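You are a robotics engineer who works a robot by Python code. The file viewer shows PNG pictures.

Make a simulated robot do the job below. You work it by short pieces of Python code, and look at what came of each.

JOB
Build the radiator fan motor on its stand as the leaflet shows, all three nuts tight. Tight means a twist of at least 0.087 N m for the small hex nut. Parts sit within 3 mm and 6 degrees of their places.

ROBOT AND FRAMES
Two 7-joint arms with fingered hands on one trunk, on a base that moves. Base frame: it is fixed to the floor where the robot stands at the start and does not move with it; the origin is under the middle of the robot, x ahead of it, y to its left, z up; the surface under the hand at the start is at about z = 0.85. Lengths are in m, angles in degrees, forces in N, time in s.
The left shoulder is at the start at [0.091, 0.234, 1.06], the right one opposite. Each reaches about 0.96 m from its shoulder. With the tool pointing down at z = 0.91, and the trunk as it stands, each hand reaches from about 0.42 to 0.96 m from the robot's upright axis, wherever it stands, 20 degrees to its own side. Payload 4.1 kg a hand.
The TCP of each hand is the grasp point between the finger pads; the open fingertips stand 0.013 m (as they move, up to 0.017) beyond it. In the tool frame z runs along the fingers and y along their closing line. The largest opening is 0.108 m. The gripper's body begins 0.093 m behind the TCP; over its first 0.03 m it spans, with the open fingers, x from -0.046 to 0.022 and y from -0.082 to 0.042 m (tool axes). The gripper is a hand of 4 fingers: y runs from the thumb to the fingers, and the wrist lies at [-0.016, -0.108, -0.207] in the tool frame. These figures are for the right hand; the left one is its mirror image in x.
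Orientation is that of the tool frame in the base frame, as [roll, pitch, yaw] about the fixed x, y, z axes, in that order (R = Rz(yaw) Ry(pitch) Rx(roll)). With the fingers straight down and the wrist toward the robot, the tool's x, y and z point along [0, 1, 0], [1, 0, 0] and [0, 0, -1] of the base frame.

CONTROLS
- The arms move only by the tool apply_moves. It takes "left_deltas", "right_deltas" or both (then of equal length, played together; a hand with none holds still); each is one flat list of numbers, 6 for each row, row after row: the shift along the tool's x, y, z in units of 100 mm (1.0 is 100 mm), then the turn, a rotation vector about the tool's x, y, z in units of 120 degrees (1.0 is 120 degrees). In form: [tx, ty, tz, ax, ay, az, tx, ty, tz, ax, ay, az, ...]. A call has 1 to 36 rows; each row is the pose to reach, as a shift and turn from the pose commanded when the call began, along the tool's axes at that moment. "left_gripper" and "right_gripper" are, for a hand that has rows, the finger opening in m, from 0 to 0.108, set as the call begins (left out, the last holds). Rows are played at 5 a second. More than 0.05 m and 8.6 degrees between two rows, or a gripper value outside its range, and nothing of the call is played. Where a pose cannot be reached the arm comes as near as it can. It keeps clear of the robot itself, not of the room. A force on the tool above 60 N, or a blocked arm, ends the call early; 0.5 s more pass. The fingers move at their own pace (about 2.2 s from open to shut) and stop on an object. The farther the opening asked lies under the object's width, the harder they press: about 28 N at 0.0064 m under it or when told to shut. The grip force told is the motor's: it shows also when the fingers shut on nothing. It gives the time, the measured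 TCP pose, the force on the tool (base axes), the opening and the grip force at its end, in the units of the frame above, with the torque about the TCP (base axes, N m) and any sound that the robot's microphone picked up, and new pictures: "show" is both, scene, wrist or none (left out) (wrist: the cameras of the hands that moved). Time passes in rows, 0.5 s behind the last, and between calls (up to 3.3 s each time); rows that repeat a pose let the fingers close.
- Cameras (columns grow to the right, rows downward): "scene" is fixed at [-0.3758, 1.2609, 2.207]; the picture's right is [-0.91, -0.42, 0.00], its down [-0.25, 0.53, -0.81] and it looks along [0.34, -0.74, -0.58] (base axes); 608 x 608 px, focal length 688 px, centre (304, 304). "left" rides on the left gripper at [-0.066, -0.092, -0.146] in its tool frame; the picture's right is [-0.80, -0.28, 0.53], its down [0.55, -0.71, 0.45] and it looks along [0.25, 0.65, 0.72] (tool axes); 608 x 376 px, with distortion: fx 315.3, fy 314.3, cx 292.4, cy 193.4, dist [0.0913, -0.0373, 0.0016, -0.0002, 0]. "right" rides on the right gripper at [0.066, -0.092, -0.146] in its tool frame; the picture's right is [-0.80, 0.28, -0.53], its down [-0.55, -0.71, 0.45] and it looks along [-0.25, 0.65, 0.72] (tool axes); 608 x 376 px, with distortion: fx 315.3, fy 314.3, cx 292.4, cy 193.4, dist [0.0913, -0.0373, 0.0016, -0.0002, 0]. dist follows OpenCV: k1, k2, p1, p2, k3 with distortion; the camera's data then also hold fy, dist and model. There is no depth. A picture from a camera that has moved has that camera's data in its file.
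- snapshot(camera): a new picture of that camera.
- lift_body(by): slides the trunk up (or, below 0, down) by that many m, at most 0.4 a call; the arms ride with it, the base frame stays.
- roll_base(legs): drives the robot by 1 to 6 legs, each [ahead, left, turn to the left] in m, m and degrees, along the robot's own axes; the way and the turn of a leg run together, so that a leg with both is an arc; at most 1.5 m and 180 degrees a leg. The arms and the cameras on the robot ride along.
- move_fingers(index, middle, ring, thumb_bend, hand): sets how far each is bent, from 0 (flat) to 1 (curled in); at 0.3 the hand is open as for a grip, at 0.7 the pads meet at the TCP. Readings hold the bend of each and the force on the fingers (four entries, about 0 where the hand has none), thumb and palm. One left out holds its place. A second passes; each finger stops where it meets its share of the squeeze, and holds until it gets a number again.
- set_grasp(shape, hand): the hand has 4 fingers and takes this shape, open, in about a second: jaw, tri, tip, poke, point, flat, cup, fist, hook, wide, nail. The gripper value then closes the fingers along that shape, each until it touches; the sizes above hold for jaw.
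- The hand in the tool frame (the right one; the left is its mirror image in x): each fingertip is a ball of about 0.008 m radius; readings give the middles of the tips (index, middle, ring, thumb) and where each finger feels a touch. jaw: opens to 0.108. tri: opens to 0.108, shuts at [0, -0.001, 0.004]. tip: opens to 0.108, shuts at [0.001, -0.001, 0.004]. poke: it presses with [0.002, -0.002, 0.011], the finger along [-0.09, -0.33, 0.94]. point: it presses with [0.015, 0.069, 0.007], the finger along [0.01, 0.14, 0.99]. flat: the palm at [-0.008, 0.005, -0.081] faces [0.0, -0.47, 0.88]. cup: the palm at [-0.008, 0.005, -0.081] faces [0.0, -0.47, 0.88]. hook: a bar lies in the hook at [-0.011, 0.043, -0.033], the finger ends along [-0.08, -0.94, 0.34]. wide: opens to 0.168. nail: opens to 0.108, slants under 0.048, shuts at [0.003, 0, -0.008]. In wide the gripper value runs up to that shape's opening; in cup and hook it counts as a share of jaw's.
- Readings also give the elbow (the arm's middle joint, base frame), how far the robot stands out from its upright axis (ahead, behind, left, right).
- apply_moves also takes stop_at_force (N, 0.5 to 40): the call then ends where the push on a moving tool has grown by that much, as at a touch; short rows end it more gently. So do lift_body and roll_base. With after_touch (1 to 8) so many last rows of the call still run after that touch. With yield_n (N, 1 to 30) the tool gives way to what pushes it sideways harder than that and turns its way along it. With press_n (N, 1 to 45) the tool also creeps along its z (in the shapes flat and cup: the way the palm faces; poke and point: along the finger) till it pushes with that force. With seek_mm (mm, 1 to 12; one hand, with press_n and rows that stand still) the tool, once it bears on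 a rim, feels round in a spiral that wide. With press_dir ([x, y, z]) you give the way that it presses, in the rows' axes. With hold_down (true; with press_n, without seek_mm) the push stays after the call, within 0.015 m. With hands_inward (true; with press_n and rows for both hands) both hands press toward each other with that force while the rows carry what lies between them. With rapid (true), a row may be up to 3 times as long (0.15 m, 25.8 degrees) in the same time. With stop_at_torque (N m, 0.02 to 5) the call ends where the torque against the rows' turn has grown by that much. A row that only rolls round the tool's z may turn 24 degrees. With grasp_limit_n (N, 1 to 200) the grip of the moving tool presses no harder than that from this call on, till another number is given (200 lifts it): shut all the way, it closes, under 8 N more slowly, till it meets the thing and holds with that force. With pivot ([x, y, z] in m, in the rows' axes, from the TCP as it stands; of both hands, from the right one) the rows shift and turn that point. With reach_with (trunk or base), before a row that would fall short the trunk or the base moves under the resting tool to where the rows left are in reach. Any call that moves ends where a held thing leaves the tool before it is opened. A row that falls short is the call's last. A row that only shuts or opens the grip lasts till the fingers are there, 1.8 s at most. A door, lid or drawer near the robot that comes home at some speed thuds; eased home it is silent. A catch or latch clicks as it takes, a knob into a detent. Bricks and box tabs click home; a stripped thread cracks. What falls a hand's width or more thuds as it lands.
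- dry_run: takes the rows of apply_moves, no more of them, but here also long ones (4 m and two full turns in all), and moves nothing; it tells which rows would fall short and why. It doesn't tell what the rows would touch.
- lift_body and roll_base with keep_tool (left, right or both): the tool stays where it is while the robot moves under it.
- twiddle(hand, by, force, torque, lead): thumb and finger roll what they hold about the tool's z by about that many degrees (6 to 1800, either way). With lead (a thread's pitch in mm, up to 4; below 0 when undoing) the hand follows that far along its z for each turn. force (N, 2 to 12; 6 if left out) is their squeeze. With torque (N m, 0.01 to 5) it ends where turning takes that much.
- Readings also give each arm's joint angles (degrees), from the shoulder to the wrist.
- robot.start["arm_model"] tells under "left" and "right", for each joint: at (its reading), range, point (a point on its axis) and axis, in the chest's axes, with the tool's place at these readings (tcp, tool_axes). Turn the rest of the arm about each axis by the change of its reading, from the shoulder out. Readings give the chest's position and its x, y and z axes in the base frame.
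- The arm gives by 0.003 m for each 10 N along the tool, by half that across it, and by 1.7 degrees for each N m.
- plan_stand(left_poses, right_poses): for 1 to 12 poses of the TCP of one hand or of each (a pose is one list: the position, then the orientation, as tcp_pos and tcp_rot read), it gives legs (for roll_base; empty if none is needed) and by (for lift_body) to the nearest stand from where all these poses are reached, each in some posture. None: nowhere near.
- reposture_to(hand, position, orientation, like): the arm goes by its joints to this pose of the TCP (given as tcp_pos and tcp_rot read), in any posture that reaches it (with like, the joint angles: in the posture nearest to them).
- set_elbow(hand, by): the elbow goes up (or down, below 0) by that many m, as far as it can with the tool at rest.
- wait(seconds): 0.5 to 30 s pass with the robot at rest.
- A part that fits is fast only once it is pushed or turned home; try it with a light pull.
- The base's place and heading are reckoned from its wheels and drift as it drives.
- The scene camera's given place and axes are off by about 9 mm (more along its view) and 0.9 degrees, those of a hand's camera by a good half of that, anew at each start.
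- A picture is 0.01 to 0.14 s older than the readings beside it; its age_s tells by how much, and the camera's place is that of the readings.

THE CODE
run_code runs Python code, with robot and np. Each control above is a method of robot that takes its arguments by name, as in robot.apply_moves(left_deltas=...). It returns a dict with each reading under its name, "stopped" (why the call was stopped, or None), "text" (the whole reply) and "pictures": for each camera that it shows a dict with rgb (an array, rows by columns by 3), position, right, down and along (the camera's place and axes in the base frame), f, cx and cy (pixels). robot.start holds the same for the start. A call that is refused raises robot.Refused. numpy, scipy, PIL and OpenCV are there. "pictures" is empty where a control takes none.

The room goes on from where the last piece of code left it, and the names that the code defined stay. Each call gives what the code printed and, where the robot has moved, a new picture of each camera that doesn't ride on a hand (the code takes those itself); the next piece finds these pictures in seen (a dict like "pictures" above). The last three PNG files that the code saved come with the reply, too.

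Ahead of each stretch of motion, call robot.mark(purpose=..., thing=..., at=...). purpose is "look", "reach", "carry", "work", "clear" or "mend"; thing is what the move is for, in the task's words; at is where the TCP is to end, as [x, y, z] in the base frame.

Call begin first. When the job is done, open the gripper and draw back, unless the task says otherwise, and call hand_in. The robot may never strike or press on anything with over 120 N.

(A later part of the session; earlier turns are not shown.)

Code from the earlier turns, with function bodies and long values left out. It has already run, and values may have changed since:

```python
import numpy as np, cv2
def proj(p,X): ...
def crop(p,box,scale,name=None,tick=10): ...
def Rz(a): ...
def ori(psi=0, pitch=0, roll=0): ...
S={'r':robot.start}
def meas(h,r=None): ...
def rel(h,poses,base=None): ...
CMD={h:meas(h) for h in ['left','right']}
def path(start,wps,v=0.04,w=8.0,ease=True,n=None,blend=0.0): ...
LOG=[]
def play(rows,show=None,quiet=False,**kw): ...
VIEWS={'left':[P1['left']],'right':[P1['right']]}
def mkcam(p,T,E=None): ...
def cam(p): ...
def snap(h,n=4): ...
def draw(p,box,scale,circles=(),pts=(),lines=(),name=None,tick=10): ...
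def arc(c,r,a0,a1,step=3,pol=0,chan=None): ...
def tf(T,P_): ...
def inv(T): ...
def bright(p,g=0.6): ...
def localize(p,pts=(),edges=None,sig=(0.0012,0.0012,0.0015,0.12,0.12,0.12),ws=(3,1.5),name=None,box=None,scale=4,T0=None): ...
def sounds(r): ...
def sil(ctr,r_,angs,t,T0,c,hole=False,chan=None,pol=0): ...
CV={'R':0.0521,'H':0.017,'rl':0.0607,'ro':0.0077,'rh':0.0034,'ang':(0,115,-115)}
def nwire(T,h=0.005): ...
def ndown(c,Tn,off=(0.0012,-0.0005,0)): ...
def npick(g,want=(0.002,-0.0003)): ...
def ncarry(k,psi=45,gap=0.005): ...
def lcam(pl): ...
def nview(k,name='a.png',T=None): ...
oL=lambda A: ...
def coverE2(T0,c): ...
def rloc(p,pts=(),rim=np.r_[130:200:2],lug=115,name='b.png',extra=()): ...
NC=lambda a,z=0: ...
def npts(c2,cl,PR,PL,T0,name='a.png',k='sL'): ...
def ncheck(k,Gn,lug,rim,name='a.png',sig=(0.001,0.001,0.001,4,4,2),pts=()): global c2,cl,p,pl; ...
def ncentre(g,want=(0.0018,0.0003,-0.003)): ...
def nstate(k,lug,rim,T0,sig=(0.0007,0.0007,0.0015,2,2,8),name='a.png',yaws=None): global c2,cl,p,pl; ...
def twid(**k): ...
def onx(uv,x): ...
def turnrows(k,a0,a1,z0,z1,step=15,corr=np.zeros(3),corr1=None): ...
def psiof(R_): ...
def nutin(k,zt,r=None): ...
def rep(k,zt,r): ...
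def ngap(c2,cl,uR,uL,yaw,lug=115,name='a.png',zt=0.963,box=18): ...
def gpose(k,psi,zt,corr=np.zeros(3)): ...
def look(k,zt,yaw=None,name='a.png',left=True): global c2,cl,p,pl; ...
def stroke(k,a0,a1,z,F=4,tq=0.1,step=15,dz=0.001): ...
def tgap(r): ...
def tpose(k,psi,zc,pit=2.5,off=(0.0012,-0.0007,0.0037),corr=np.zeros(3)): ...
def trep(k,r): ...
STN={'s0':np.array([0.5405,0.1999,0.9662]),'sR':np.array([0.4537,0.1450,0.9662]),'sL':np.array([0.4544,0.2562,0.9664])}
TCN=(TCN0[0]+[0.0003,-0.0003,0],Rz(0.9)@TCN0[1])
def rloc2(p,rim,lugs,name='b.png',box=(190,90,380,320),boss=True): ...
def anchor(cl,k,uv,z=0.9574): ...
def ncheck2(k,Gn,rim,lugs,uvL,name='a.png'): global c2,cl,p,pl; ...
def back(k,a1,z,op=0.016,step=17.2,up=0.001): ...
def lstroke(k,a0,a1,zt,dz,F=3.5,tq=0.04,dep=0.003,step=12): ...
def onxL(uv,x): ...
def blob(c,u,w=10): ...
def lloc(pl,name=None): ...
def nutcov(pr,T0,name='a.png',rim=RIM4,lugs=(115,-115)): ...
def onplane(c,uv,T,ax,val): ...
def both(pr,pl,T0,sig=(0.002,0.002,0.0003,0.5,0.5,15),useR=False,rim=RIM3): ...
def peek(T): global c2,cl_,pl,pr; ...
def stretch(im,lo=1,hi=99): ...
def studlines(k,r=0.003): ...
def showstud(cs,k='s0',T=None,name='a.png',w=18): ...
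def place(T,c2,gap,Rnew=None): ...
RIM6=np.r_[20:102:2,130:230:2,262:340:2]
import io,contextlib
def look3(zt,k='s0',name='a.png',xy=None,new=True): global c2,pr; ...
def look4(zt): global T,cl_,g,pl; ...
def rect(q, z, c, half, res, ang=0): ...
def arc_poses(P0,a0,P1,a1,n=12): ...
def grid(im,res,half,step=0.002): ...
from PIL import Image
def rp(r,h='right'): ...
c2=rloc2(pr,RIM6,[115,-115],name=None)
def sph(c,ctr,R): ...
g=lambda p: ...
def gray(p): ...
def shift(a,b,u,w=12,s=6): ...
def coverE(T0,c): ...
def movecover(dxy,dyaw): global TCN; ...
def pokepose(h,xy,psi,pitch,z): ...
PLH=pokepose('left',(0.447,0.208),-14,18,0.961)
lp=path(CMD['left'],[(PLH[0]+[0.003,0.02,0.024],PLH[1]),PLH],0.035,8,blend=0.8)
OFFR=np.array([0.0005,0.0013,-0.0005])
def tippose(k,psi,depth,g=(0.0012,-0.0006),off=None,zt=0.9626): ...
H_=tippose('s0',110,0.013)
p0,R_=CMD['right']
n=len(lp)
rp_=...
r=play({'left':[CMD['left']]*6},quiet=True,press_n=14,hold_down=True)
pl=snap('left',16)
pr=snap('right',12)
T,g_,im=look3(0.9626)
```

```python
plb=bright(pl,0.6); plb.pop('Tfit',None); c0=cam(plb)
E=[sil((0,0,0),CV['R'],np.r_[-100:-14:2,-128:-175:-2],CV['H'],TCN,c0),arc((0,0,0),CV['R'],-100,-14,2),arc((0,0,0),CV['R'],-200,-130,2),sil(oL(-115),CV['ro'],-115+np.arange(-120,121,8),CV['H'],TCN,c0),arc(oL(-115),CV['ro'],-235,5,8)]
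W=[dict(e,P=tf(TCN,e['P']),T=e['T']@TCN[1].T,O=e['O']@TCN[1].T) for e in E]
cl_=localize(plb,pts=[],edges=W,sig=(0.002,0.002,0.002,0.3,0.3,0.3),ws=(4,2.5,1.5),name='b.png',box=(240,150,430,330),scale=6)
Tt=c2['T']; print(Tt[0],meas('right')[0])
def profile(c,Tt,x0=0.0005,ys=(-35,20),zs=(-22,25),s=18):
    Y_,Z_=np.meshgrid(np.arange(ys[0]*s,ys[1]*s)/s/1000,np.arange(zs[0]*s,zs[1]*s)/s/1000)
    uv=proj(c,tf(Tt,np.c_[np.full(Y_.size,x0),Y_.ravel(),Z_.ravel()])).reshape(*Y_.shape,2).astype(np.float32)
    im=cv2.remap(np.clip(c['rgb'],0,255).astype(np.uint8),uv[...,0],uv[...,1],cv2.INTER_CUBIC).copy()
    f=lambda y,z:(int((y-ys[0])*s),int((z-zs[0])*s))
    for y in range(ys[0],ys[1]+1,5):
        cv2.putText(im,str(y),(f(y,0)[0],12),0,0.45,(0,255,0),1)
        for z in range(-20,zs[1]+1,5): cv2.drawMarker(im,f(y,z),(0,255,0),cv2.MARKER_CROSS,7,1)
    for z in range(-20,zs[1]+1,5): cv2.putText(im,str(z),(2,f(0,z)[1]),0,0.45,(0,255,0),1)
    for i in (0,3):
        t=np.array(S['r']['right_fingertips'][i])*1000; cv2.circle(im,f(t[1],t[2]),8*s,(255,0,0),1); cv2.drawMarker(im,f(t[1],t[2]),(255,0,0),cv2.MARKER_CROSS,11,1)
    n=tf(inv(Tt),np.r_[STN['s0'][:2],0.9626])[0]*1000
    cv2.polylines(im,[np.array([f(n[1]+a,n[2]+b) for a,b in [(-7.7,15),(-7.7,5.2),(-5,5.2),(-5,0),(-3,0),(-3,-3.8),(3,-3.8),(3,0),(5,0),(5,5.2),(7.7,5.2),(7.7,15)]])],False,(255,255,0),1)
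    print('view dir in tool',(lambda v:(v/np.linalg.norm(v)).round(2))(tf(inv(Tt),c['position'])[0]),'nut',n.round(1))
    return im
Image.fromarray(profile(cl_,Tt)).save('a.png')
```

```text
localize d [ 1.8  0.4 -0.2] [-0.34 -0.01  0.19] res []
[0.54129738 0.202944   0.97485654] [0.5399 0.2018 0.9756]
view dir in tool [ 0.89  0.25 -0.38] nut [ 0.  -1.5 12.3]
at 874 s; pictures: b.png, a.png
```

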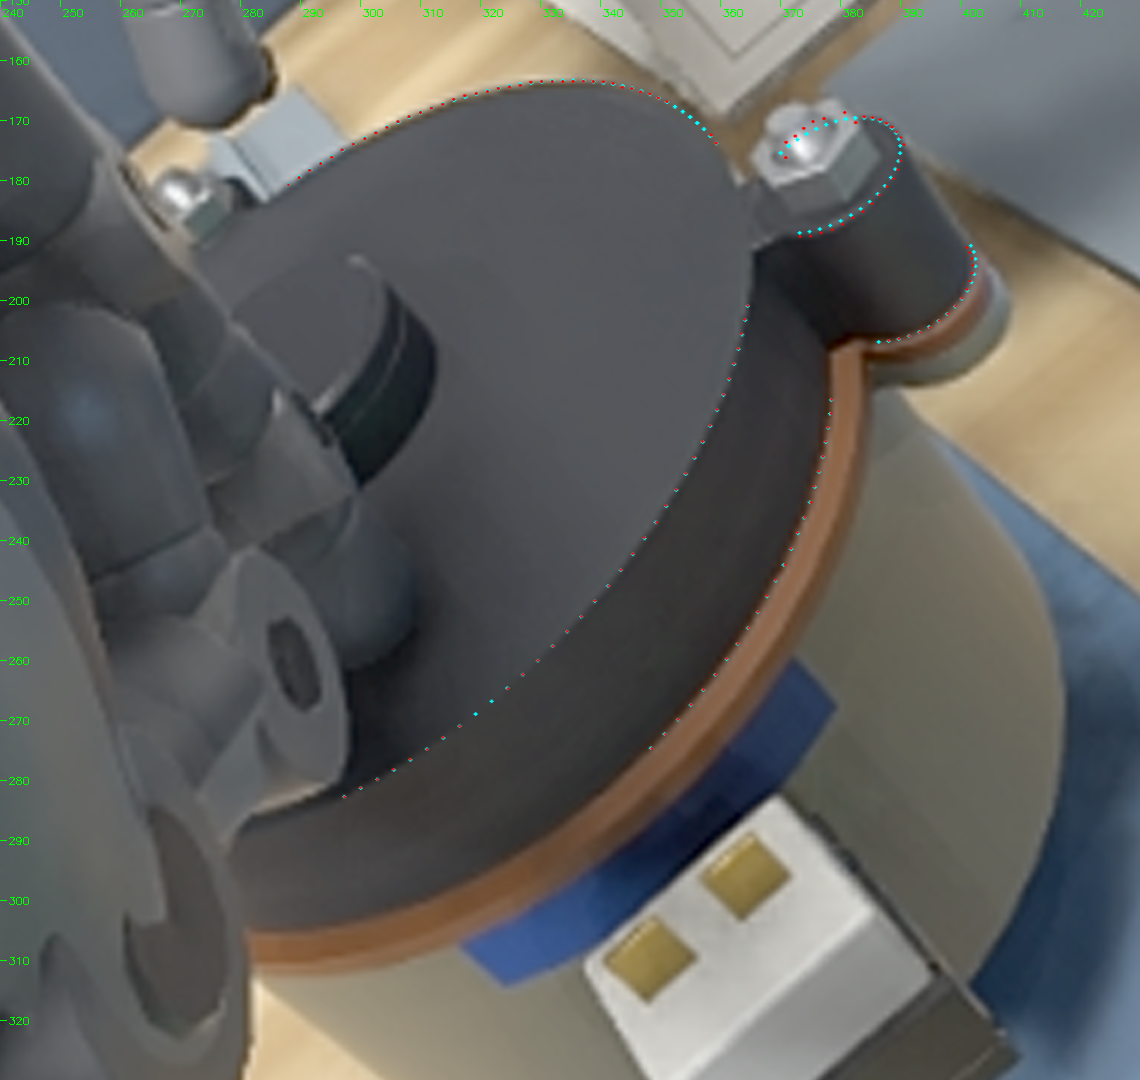

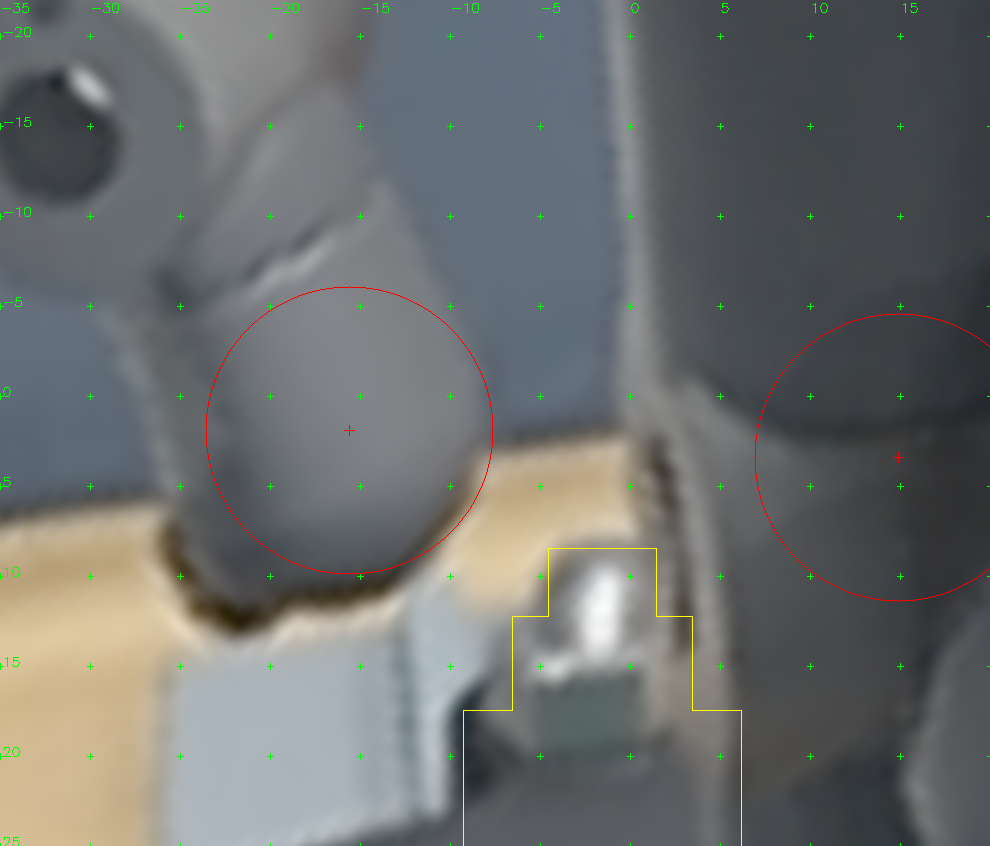

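```python
def both(name='a.png',nut=True):
    global pr,pl,c2,cl_
    with contextlib.redirect_stdout(io.StringIO()):
        pr=snap('right',8); c2=rloc2(pr,RIM7,[-115],name=None); pl=snap('left',12)
    cl_=dict(cl_,rgb=bright(pl,0.6)['rgb'])
    im=profile(cl_,c2['T'],ys=(-30,10),zs=(-22,22),s=16); im2=crop(bright(pr,0.6),(262,225,326,295),10,None,tick=0); im2=cv2.resize(im2,(int(im2.shape[1]*im.shape[0]/im2.shape[0]),im.shape[0]))
    Image.fromarray(np.hstack([im,im2])).save(name); print('vis-reading',((c2['T'][0]-meas('right')[0])*1000).round(1))
print(RIM6); RIM7=RIM6
p0,R_=CMD['right']; p1=p0+R_@np.array([-0.0008,-0.0006,0.0069]); print(p0,p1)
robot.mark(purpose='reach',thing='small hex nut 3',at=[float(v) for v in p1])
r=play({'right':[(p0+(p1-p0)*0.6,R_),(p1,R_)]},quiet=True,grasp_limit_n=200); rp(r)
r=play({'right':[(p1,R_)]},quiet=True,right_gripper=0.008); rp(r); print(r['left_force'],r.get('left_still pressing with'))
both()
```

```text
[ 20  22  24  26  28  30  32  34  36  38  40  42  44  46  48  50  52  54
  56  58  60  62  64  66  68  70  72  74  76  78  80  82  84  86  88  90
  92  94  96  98 100 130 132 134 136 138 140 142 144 146 148 150 152 154
 156 158 160 162 164 166 168 170 172 174 176 178 180 182 184 186 188 190
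 192 194 196 198 200 202 204 206 208 210 212 214 216 218 220 222 224 226
 228 262 264 266 268 270 272 274 276 278 280 282 284 286 288 290 292 294
 296 298 300 302 304 306 308 310 312 314 316 318 320 322 324 326 328 330
 332 334 336 338]
[0.54226092 0.20111344 0.9761    ] [0.54321789 0.20082324 0.9692    ]
t 875.2 stop None p [0.5409 0.1999 0.9689] psi 109.8 F [-0.5, 0.5, -0.8] T [0.0, 0.04, 0.01] open 0.0161 gf 0.0 ff [0.0, 0.0, 0.0, 0.0, 0.0, 0.0] 
   touch None tips [[0.0009, 0.0149, 0.0034], [0.0003, -0.0156, 0.0019]] gap 30.5
  CMD reset to measured
t 876.7 stop stopped in row 1 (right hand): the held thing left the tool; the commanded pose is now the measured one p [0.5425 0.2008 0.9722] psi 109.8 F [-0.1, 0.2, 0.2] T [0.0, 0.01, 0.01] open 0.0079 gf 0.0 ff [0.0, 0.0, 0.0, 0.1, 0.0, 0.0] 
   touch None tips [[0.001, 0.012, 0.004], [0.0005, -0.0118, 0.0034]] gap 23.8
[0.0, -0.5, 10.8] 14
view dir in tool [ 0.89  0.25 -0.39] nut [ 2.3 -0.5  8.2]
vis-reading [ 1.3  1.9 -1.4]
at 877 s; pictures: scene, a.png
```

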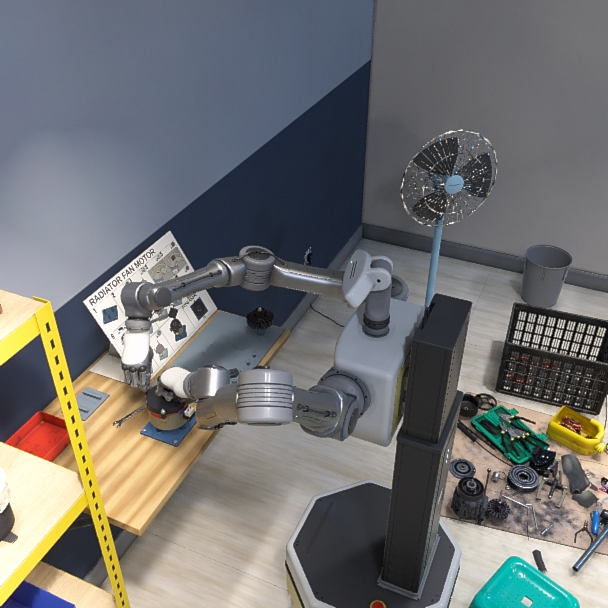

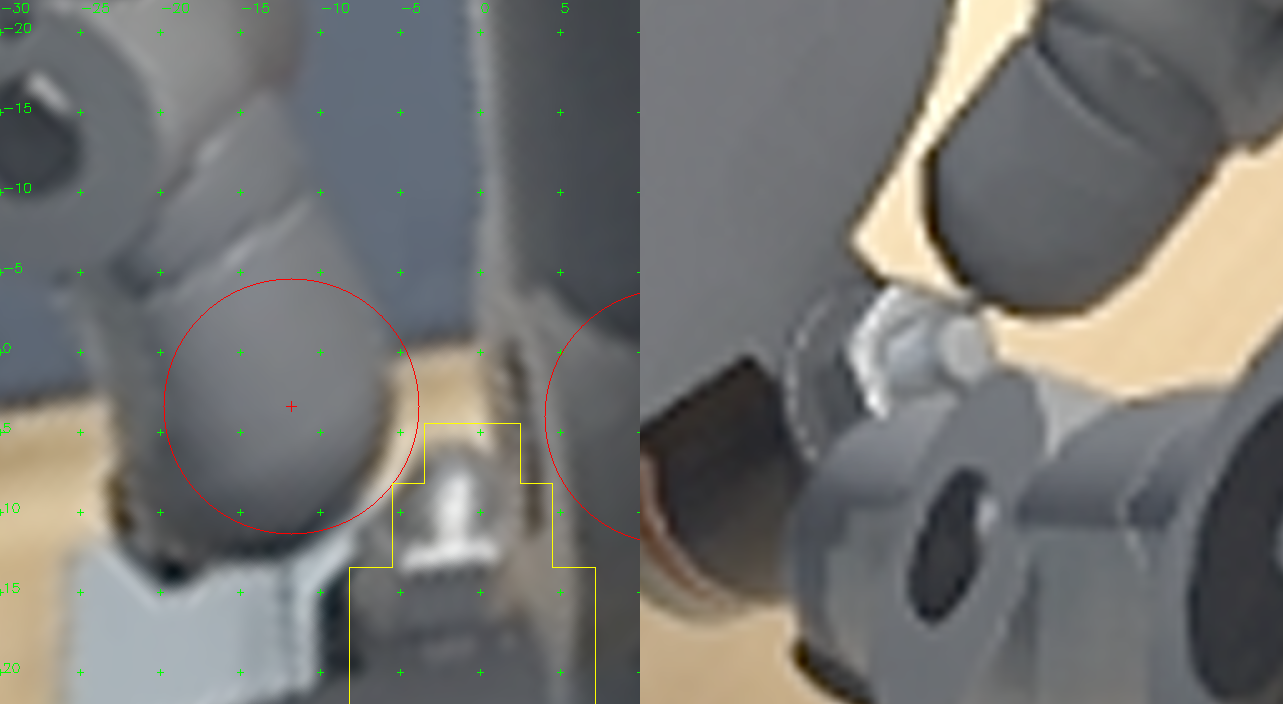

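```python
def rloc3(p,rim,lugs,name=None,excl=(),box=(60,90,330,320)):
    pb=bright(p,0.5); pb.pop('Tfit',None); c=cam(pb); m=np.full((376,608),255,np.uint8)
    cv2.fillPoly(m,[np.array([(608,140),(450,98),(390,100),(340,160),(305,205),(291,236),(291,248),(283,256),(275,275),(273,300),(277,324),(320,336),(334,314),(372,322),(420,376),(608,376)])],0)
    for poly in excl: cv2.fillPoly(m,[np.array(poly,np.int32)],0)
    E=[sil((0,0,0),CV['R'],rim,CV['H'],TCN,c),arc((0,0,0),CV['R'],-100,-20,2)] if False else [sil((0,0,0),CV['R'],rim,CV['H'],TCN,c)]
    for lug in lugs: E+=[sil(oL(lug),CV['ro'],lug+np.arange(-120,121,8),CV['H'],TCN,c),arc(oL(lug),CV['ro'],lug-120,lug+120,8)]
    a=np.radians(np.array(rim,float)); n_=np.c_[np.cos(a),np.sin(a)]; o=tf(inv(TCN),c['position'])[0]; fc=n_@o[:2]-CV['R']>0
    E.append(dict(P=np.c_[n_*CV['R'],0*a][fc],T=np.c_[-n_[:,1],n_[:,0],0*a][fc]*1e-4,O=np.c_[n_,0*a][fc]*1e-4,pol=0,chan=None))
    W=[]
    for e in E:
        e=dict(e,P=tf(TCN,e['P']),T=e['T']@TCN[1].T,O=e['O']@TCN[1].T); u=proj(c,e['P']).round().astype(int); ok=(u[:,0]>3)&(u[:,0]<604)&(u[:,1]>3)&(u[:,1]<372); u=np.clip(u,0,[607,375]); ok&=m[u[:,1],u[:,0]]>0
        for k in 'PTO': e[k]=e[k][ok]
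        if ok.any(): W.append(e)
    c2=localize(pb,pts=(),edges=W,sig=(0.002,0.002,0.0015,0.15,0.15,0.3),ws=(3,2,1.5,1.25),name=name,box=box,scale=5); p['Tfit']=pb['Tfit']; return c2
RIM7=np.r_[14:100:2,190:230:2,262:346:2]
c2=rloc3(pr,RIM7,[-115,0],name='b.png')
print('vis-reading',((c2['T'][0]-meas('right')[0])*1000).round(1), 'nut in tool',(tf(inv(c2['T']),np.r_[STN['s0'][:2],0.9626])[0]*1000).round(1))
Tn=(np.r_[STN['s0'][:2],0.9626],Rz(63)); tips=tf(c2['T'],np.array([S['r']['right_fingertips'][i] for i in (0,3)]))
Image.fromarray(draw(c2,(262,225,326,295),14,lines=nwire(Tn)[:2]+studlines('s0')+[sph(c2,t,0.008) for t in tips[:1]],circles=[(*STN['s0'][:2],0.9574,0.0077)],tick=10)).save('a.png')
```

```text
localize d [ 0.5  1.5 -1.2] [-0.14 -0.04  0.61] res []
vis-reading [ 1.3  1.8 -1.6] nut in tool [ 2.2 -0.4  8. ]
at 877 s; pictures: b.png, a.png
```

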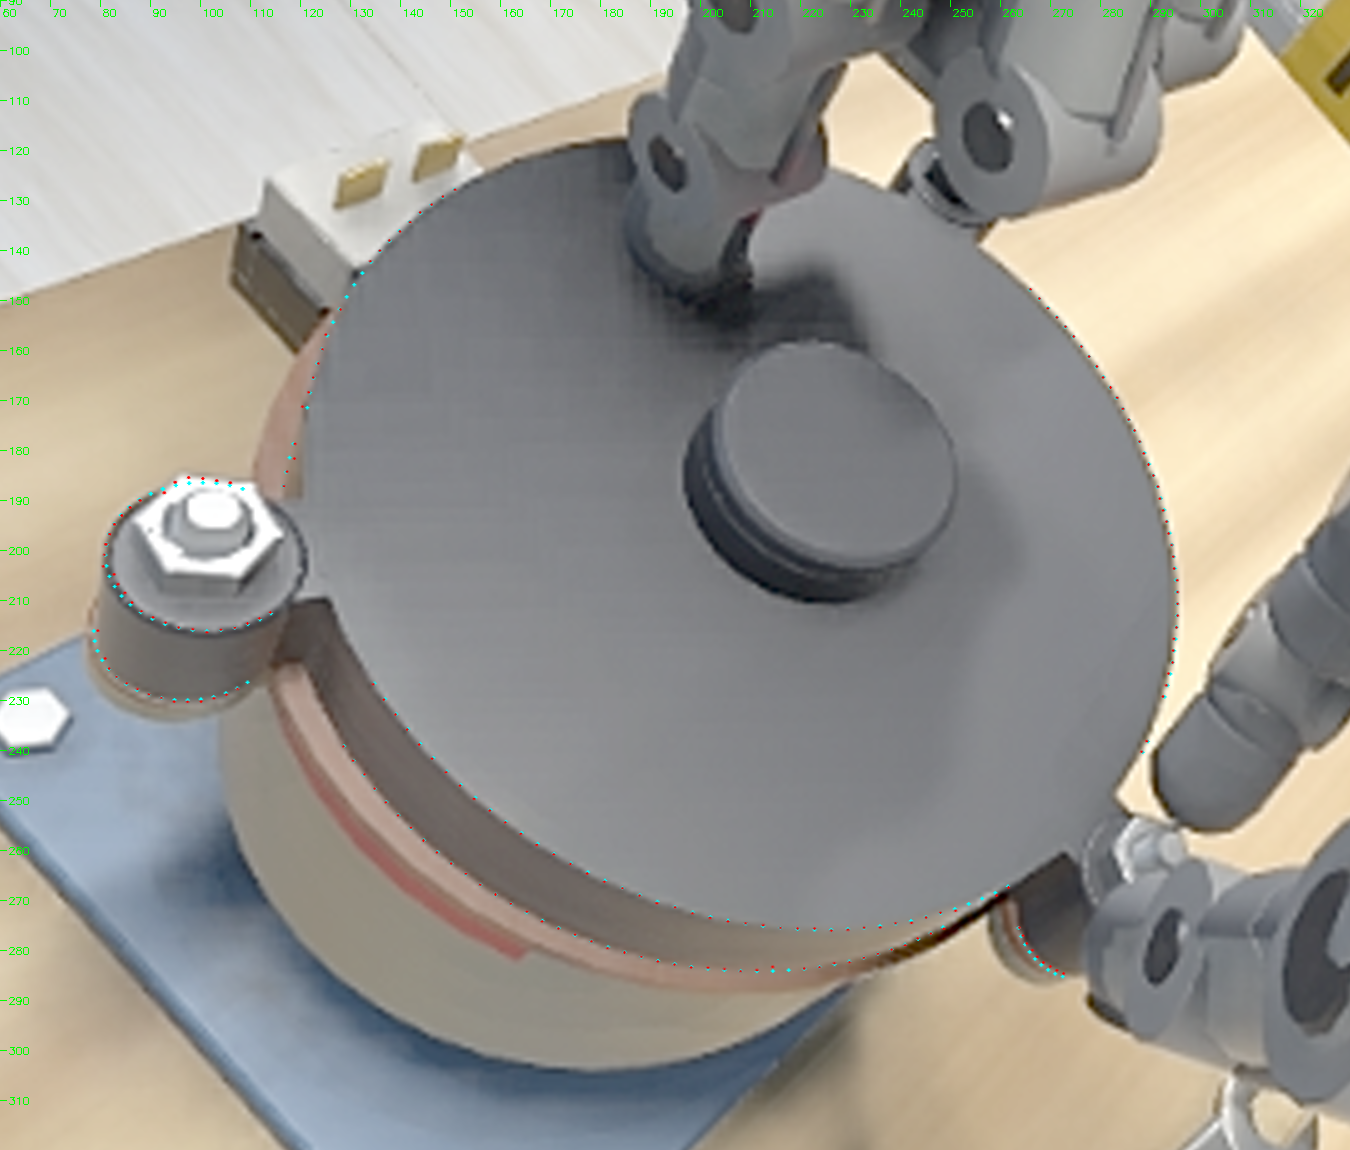

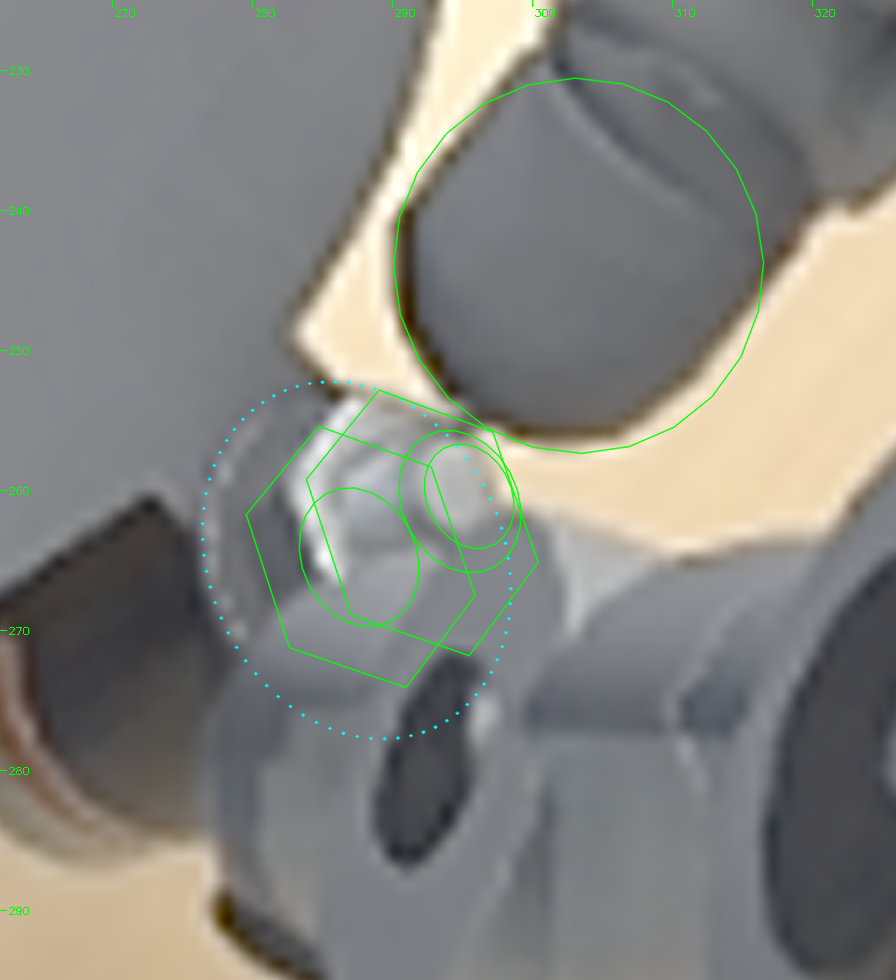

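```python
def both(name='a.png'):
    global pr,pl,c2,cl_
    with contextlib.redirect_stdout(io.StringIO()):
        pr=snap('right',8); c2=rloc3(pr,RIM7,[-115,0]); pl=snap('left',12)
    cl_=dict(cl_,rgb=bright(pl,0.6)['rgb'])
    im=profile(cl_,c2['T'],ys=(-30,10),zs=(-22,22),s=16); im2=crop(bright(pr,0.6),(262,225,326,295),10,None,tick=0); im2=cv2.resize(im2,(int(im2.shape[1]*im.shape[0]/im2.shape[0]),im.shape[0]))
    Image.fromarray(np.hstack([im,im2])).save(name); print('vis-reading',((c2['T'][0]-meas('right')[0])*1000).round(1))
p0,R_=CMD['right']; R_=ori(110,0); p1=p0+R_@np.array([0.0005,0,0.007]); print(p0,p1)
robot.mark(purpose='reach',thing='small hex nut 3',at=[float(v) for v in p1])
r=play({'right':[(p0+(p1-p0)*s,R_) for s in (0.3,0.6,0.85,1)]},quiet=True); rp(r); print(r['left_force'],r.get('left_still pressing with'))
both()
```

```text
[0.5425 0.2008 0.9722] [0.54203015 0.20062899 0.9652    ]
t 877.9 stop None p [0.5421 0.1994 0.9674] psi 109.7 F [0.3, 0.2, 2.1] T [-0.04, 0.02, 0.02] open 0.0089 gf 0.0 ff [0.0, 0.1, 0.0, 0.0, 0.0, 0.1] 
   touch None tips [[0.001, 0.012, 0.004], [-0.0002, -0.0124, 0.0023]] gap 24.4
[0.8, 0.5, 6.9] 14
view dir in tool [ 0.88  0.25 -0.41] nut [ 0.6 -0.3  3.7]
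vis-reading [ 0.2  2.5 -1.1]
at 880 s; pictures: scene, a.png
```

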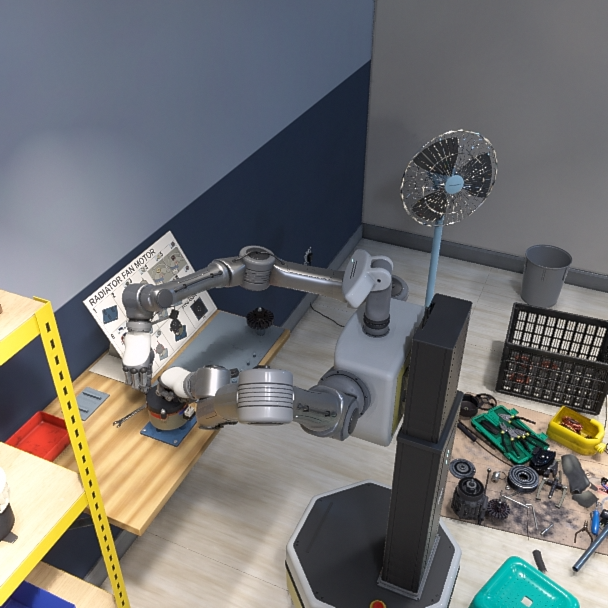

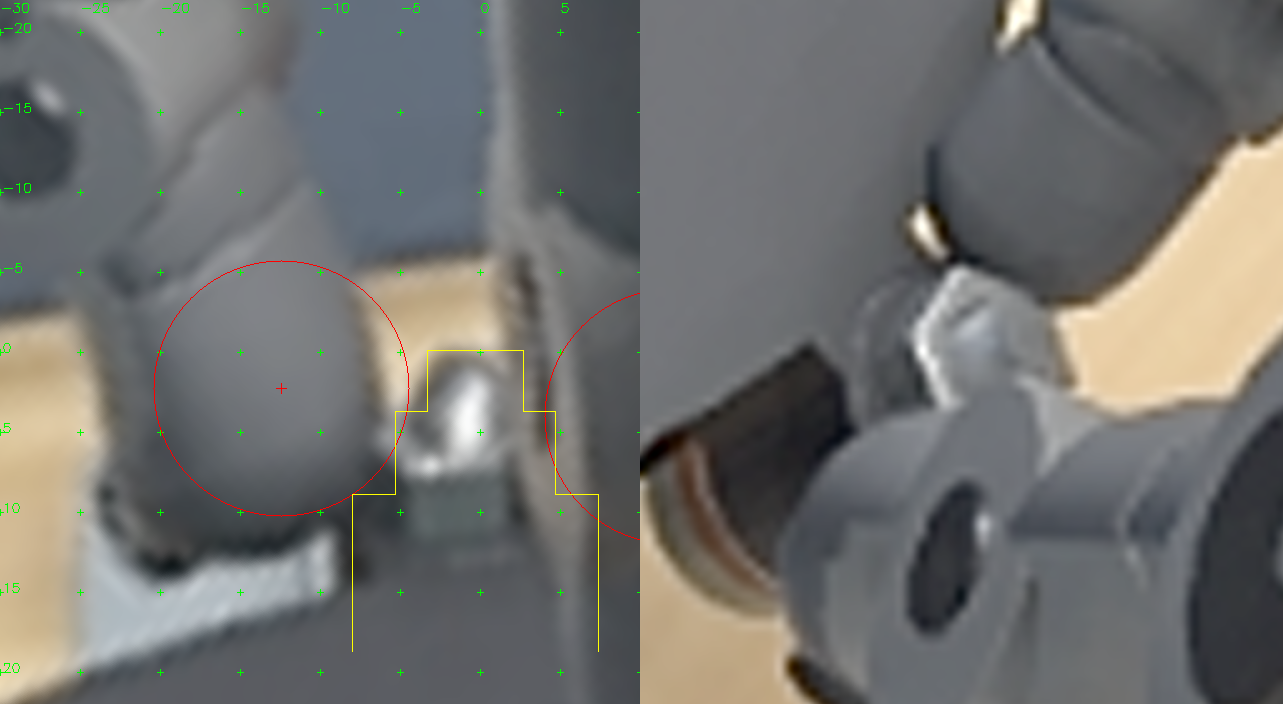

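```python
def rp2(r):
    rp(r); print('   mean R',r.get('right_mean force'),'| left',r['left_tcp_pos'],r['left_force'],r.get('left_mean force'),r.get('left_still pressing with'),r['left_finger forces'][0],'| dz %.1f'%((r['right_tcp_pos'][2]-CMD['right'][0][2])*1000))
p0,R_=CMD['right']; p1=p0-[0,0,0.003]
r=play({'right':[(p1,R_)]*3},quiet=True); rp2(r)
```

```text
t 884.3 stop None p [0.5415 0.1987 0.9651] psi 109.7 F [2.1, -0.1, 5.0] T [-0.08, 0.04, -0.02] open 0.0093 gf 0.0 ff [0.1, 0.0, 0.1, 0.0, 0.0, 0.0] 
   touch None tips [[0.0008, 0.0137, 0.0055], [-0.0004, -0.0143, 0.004]] gap 28.0
   mean R [2.97, 0.08, 8.7] | left [0.446, 0.2091, 0.968] [0.6, 0.9, 10.9] [-1.65, 0.87, 13.93] 14 0.2 | dz 2.9
at 884 s; pictures: scene
```

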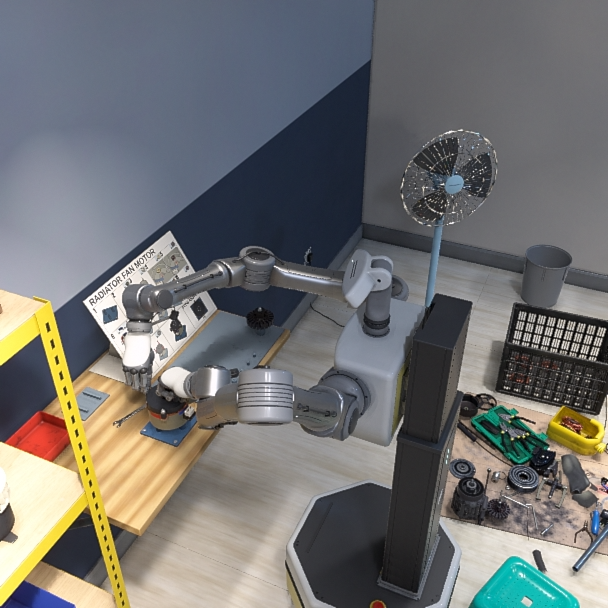

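```python
both()
ims=[crop(bright(q,0.6),bx,5,None,tick=20) for q,bx in ((pr,(160,100,340,310)),(pl,(230,120,410,330)))]
Image.fromarray(np.hstack(ims)).save('b.png')
for u in [(465,297),(376,177),(300,205),(375,320),(460,120)]: print(u,shift(VIEWS['left'][-4],pl,u,w=9))
for i in range(len(LOG)):
    r=LOG[i]
    if 350<r['time_s']<476 or r['time_s']>800:
        for h in ('right','left'):
            if abs(r[h+'_force'][2])>2.5: print(i,r['time_s'],h,r[h+'_shape'],r[h+'_tcp_pos'],r[h+'_force'],r.get(h+'_mean force'),r[h+'_finger forces'],r[h+'_gripper_force'])
```

```text
view dir in tool [ 0.88  0.24 -0.42] nut [ 0.7 -0.4  0.9]
vis-reading [ 0.9  3.4 -1.5]
(465, 297) [0.875 0.375]
(376, 177) [1.125 0.   ]
(300, 205) [0.75  0.375]
(375, 320) [0.875 1.   ]
(460, 120) [0.625 0.125]
163 362.1 left wide [0.4733, 0.1898, 0.9578] [-5.2, -3.7, 8.1] None [0.1, 0.1, 0.1, 0.0, 0.1, 0.0] 15.9
167 374.6 right nail [0.4986, -0.048, 0.8565] [0.5, 1.4, 3.1] [0.48, 0.29, 1.3] [2.8, 0.0, 0.0, 0.0, 0.1, 0.1] 0.1
168 377.3 right nail [0.4985, -0.0484, 0.8569] [-0.9, -0.7, 4.6] [-0.3, -0.19, 3.35] [4.6, 0.2, 0.0, 0.0, 6.3, 0.0] 4.8
178 414.0 right nail [0.4541, 0.2525, 0.9638] [-2.5, -2.8, 4.1] None [8.1, 0.0, 0.0, 0.0, 8.6, 0.0] 7.9
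180 421.6 right nail [0.4535, 0.2533, 0.9637] [-2.6, -2.1, 4.9] None [4.4, 0.0, 0.0, 0.0, 7.7, 0.1] 6.0
182 429.1 right nail [0.455, 0.2539, 0.9612] [-0.6, -0.8, 5.9] None [4.5, 0.0, 0.1, 0.0, 6.6, 0.0] 4.4
184 436.2 right nail [0.4538, 0.2534, 0.9619] [-1.1, -2.5, 5.3] None [5.2, 0.1, 0.0, 0.0, 6.1, 0.0] 4.8
186 443.5 right nail [0.454, 0.2541, 0.9629] [-0.8, -1.7, 3.1] None [6.0, 0.1, 0.0, 0.0, 6.6, 0.0] 6.4
190 457.3 right nail [0.4552, 0.2526, 0.9589] [-1.8, -2.1, 4.5] None [4.3, 0.0, 0.0, 0.0, 8.7, 0.0] 4.7
192 463.8 right nail [0.4547, 0.2554, 0.9603] [0.0, 2.6, 4.0] None [4.5, 0.1, 0.0, 0.1, 5.4, 0.0] 5.2
194 471.9 right nail [0.4557, 0.2539, 0.9603] [1.0, 0.6, 3.7] None [6.2, 0.0, 0.1, 0.1, 6.8, 0.1] 5.4
327 803.2 right nail [0.5387, 0.2007, 0.9607] [3.1, 1.7, 3.4] None [5.7, 0.0, 0.0, 0.0, 1.7, 0.0] 3.1
329 811.1 right nail [0.5379, 0.2007, 0.9601] [2.6, 6.7, 3.0] None [10.5, 0.0, 0.0, 0.1, 3.8, 0.0] 3.0
331 819.0 right nail [0.5384, 0.1984, 0.9616] [4.6, 2.6, 5.1] None [7.6, 0.0, 0.1, 0.0, 3.0, 0.1] 3.5
335 833.8 right nail [0.5384, 0.1992, 0.9601] [0.3, 2.8, 2.9] None [5.2, 0.0, 0.0, 0.0, 2.9, 0.1] 3.1
338 841.4 right nail [0.5384, 0.1989, 0.9599] [1.7, -1.0, 2.8] None [4.4, 0.0, 0.1, 0.0, 3.2, 0.0] 3.1
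349 862.4 right tip [0.54, 0.2003, 0.9718] [1.1, 1.6, 3.3] [1.36, 0.31, 3.67] [2.0, 0.0, 0.1, 0.0, 0.1, 0.0] 2.3
350 862.9 right tip [0.5381, 0.2, 0.9684] [-1.1, -0.5, 2.8] [-0.4, -0.41, 7.3] [0.1, 0.0, 0.0, 0.0, 0.0, 0.0] 5.4
351 864.8 right tip [0.5383, 0.1997, 0.9681] [-3.5, -0.4, 5.5] [-1.77, -0.01, 2.94] [0.1, 0.1, 0.0, 0.0, 0.1, 0.0] 4.2
355 874.1 left poke [0.445, 0.211, 0.9673] [-1.0, 0.5, 9.3] [-1.6, 0.3, 10.42] [0.1, 0.1, 0.0, 0.1, 0.0, 0.1] 0.0
356 875.2 left poke [0.4449, 0.2108, 0.9673] [-0.7, -0.8, 9.9] None [0.0, 0.1, 0.0, 0.0, 0.0, 0.0] 0.2
357 876.7 left poke [0.4463, 0.2097, 0.969] [0.0, -0.5, 10.8] [-1.79, 0.12, 14.03] [0.1, 0.0, 0.0, 0.0, 0.0, 0.1] 0.1
358 877.9 left poke [0.4461, 0.2091, 0.9681] [0.8, 0.5, 6.9] None [0.0, 0.0, 0.0, 0.0, 0.1, 0.1] 0.0
359 884.3 right tip [0.5415, 0.1987, 0.9651] [2.1, -0.1, 5.0] [2.97, 0.08, 8.7] [0.1, 0.0, 0.1, 0.0, 0.0, 0.0] 0.0
359 884.3 left poke [0.446, 0.2091, 0.968] [0.6, 0.9, 10.9] [-1.65, 0.87, 13.93] [0.2, 0.0, 0.0, 0.1, 0.0, 0.0] 0.1
at 885 s; pictures: a.png, b.png
```

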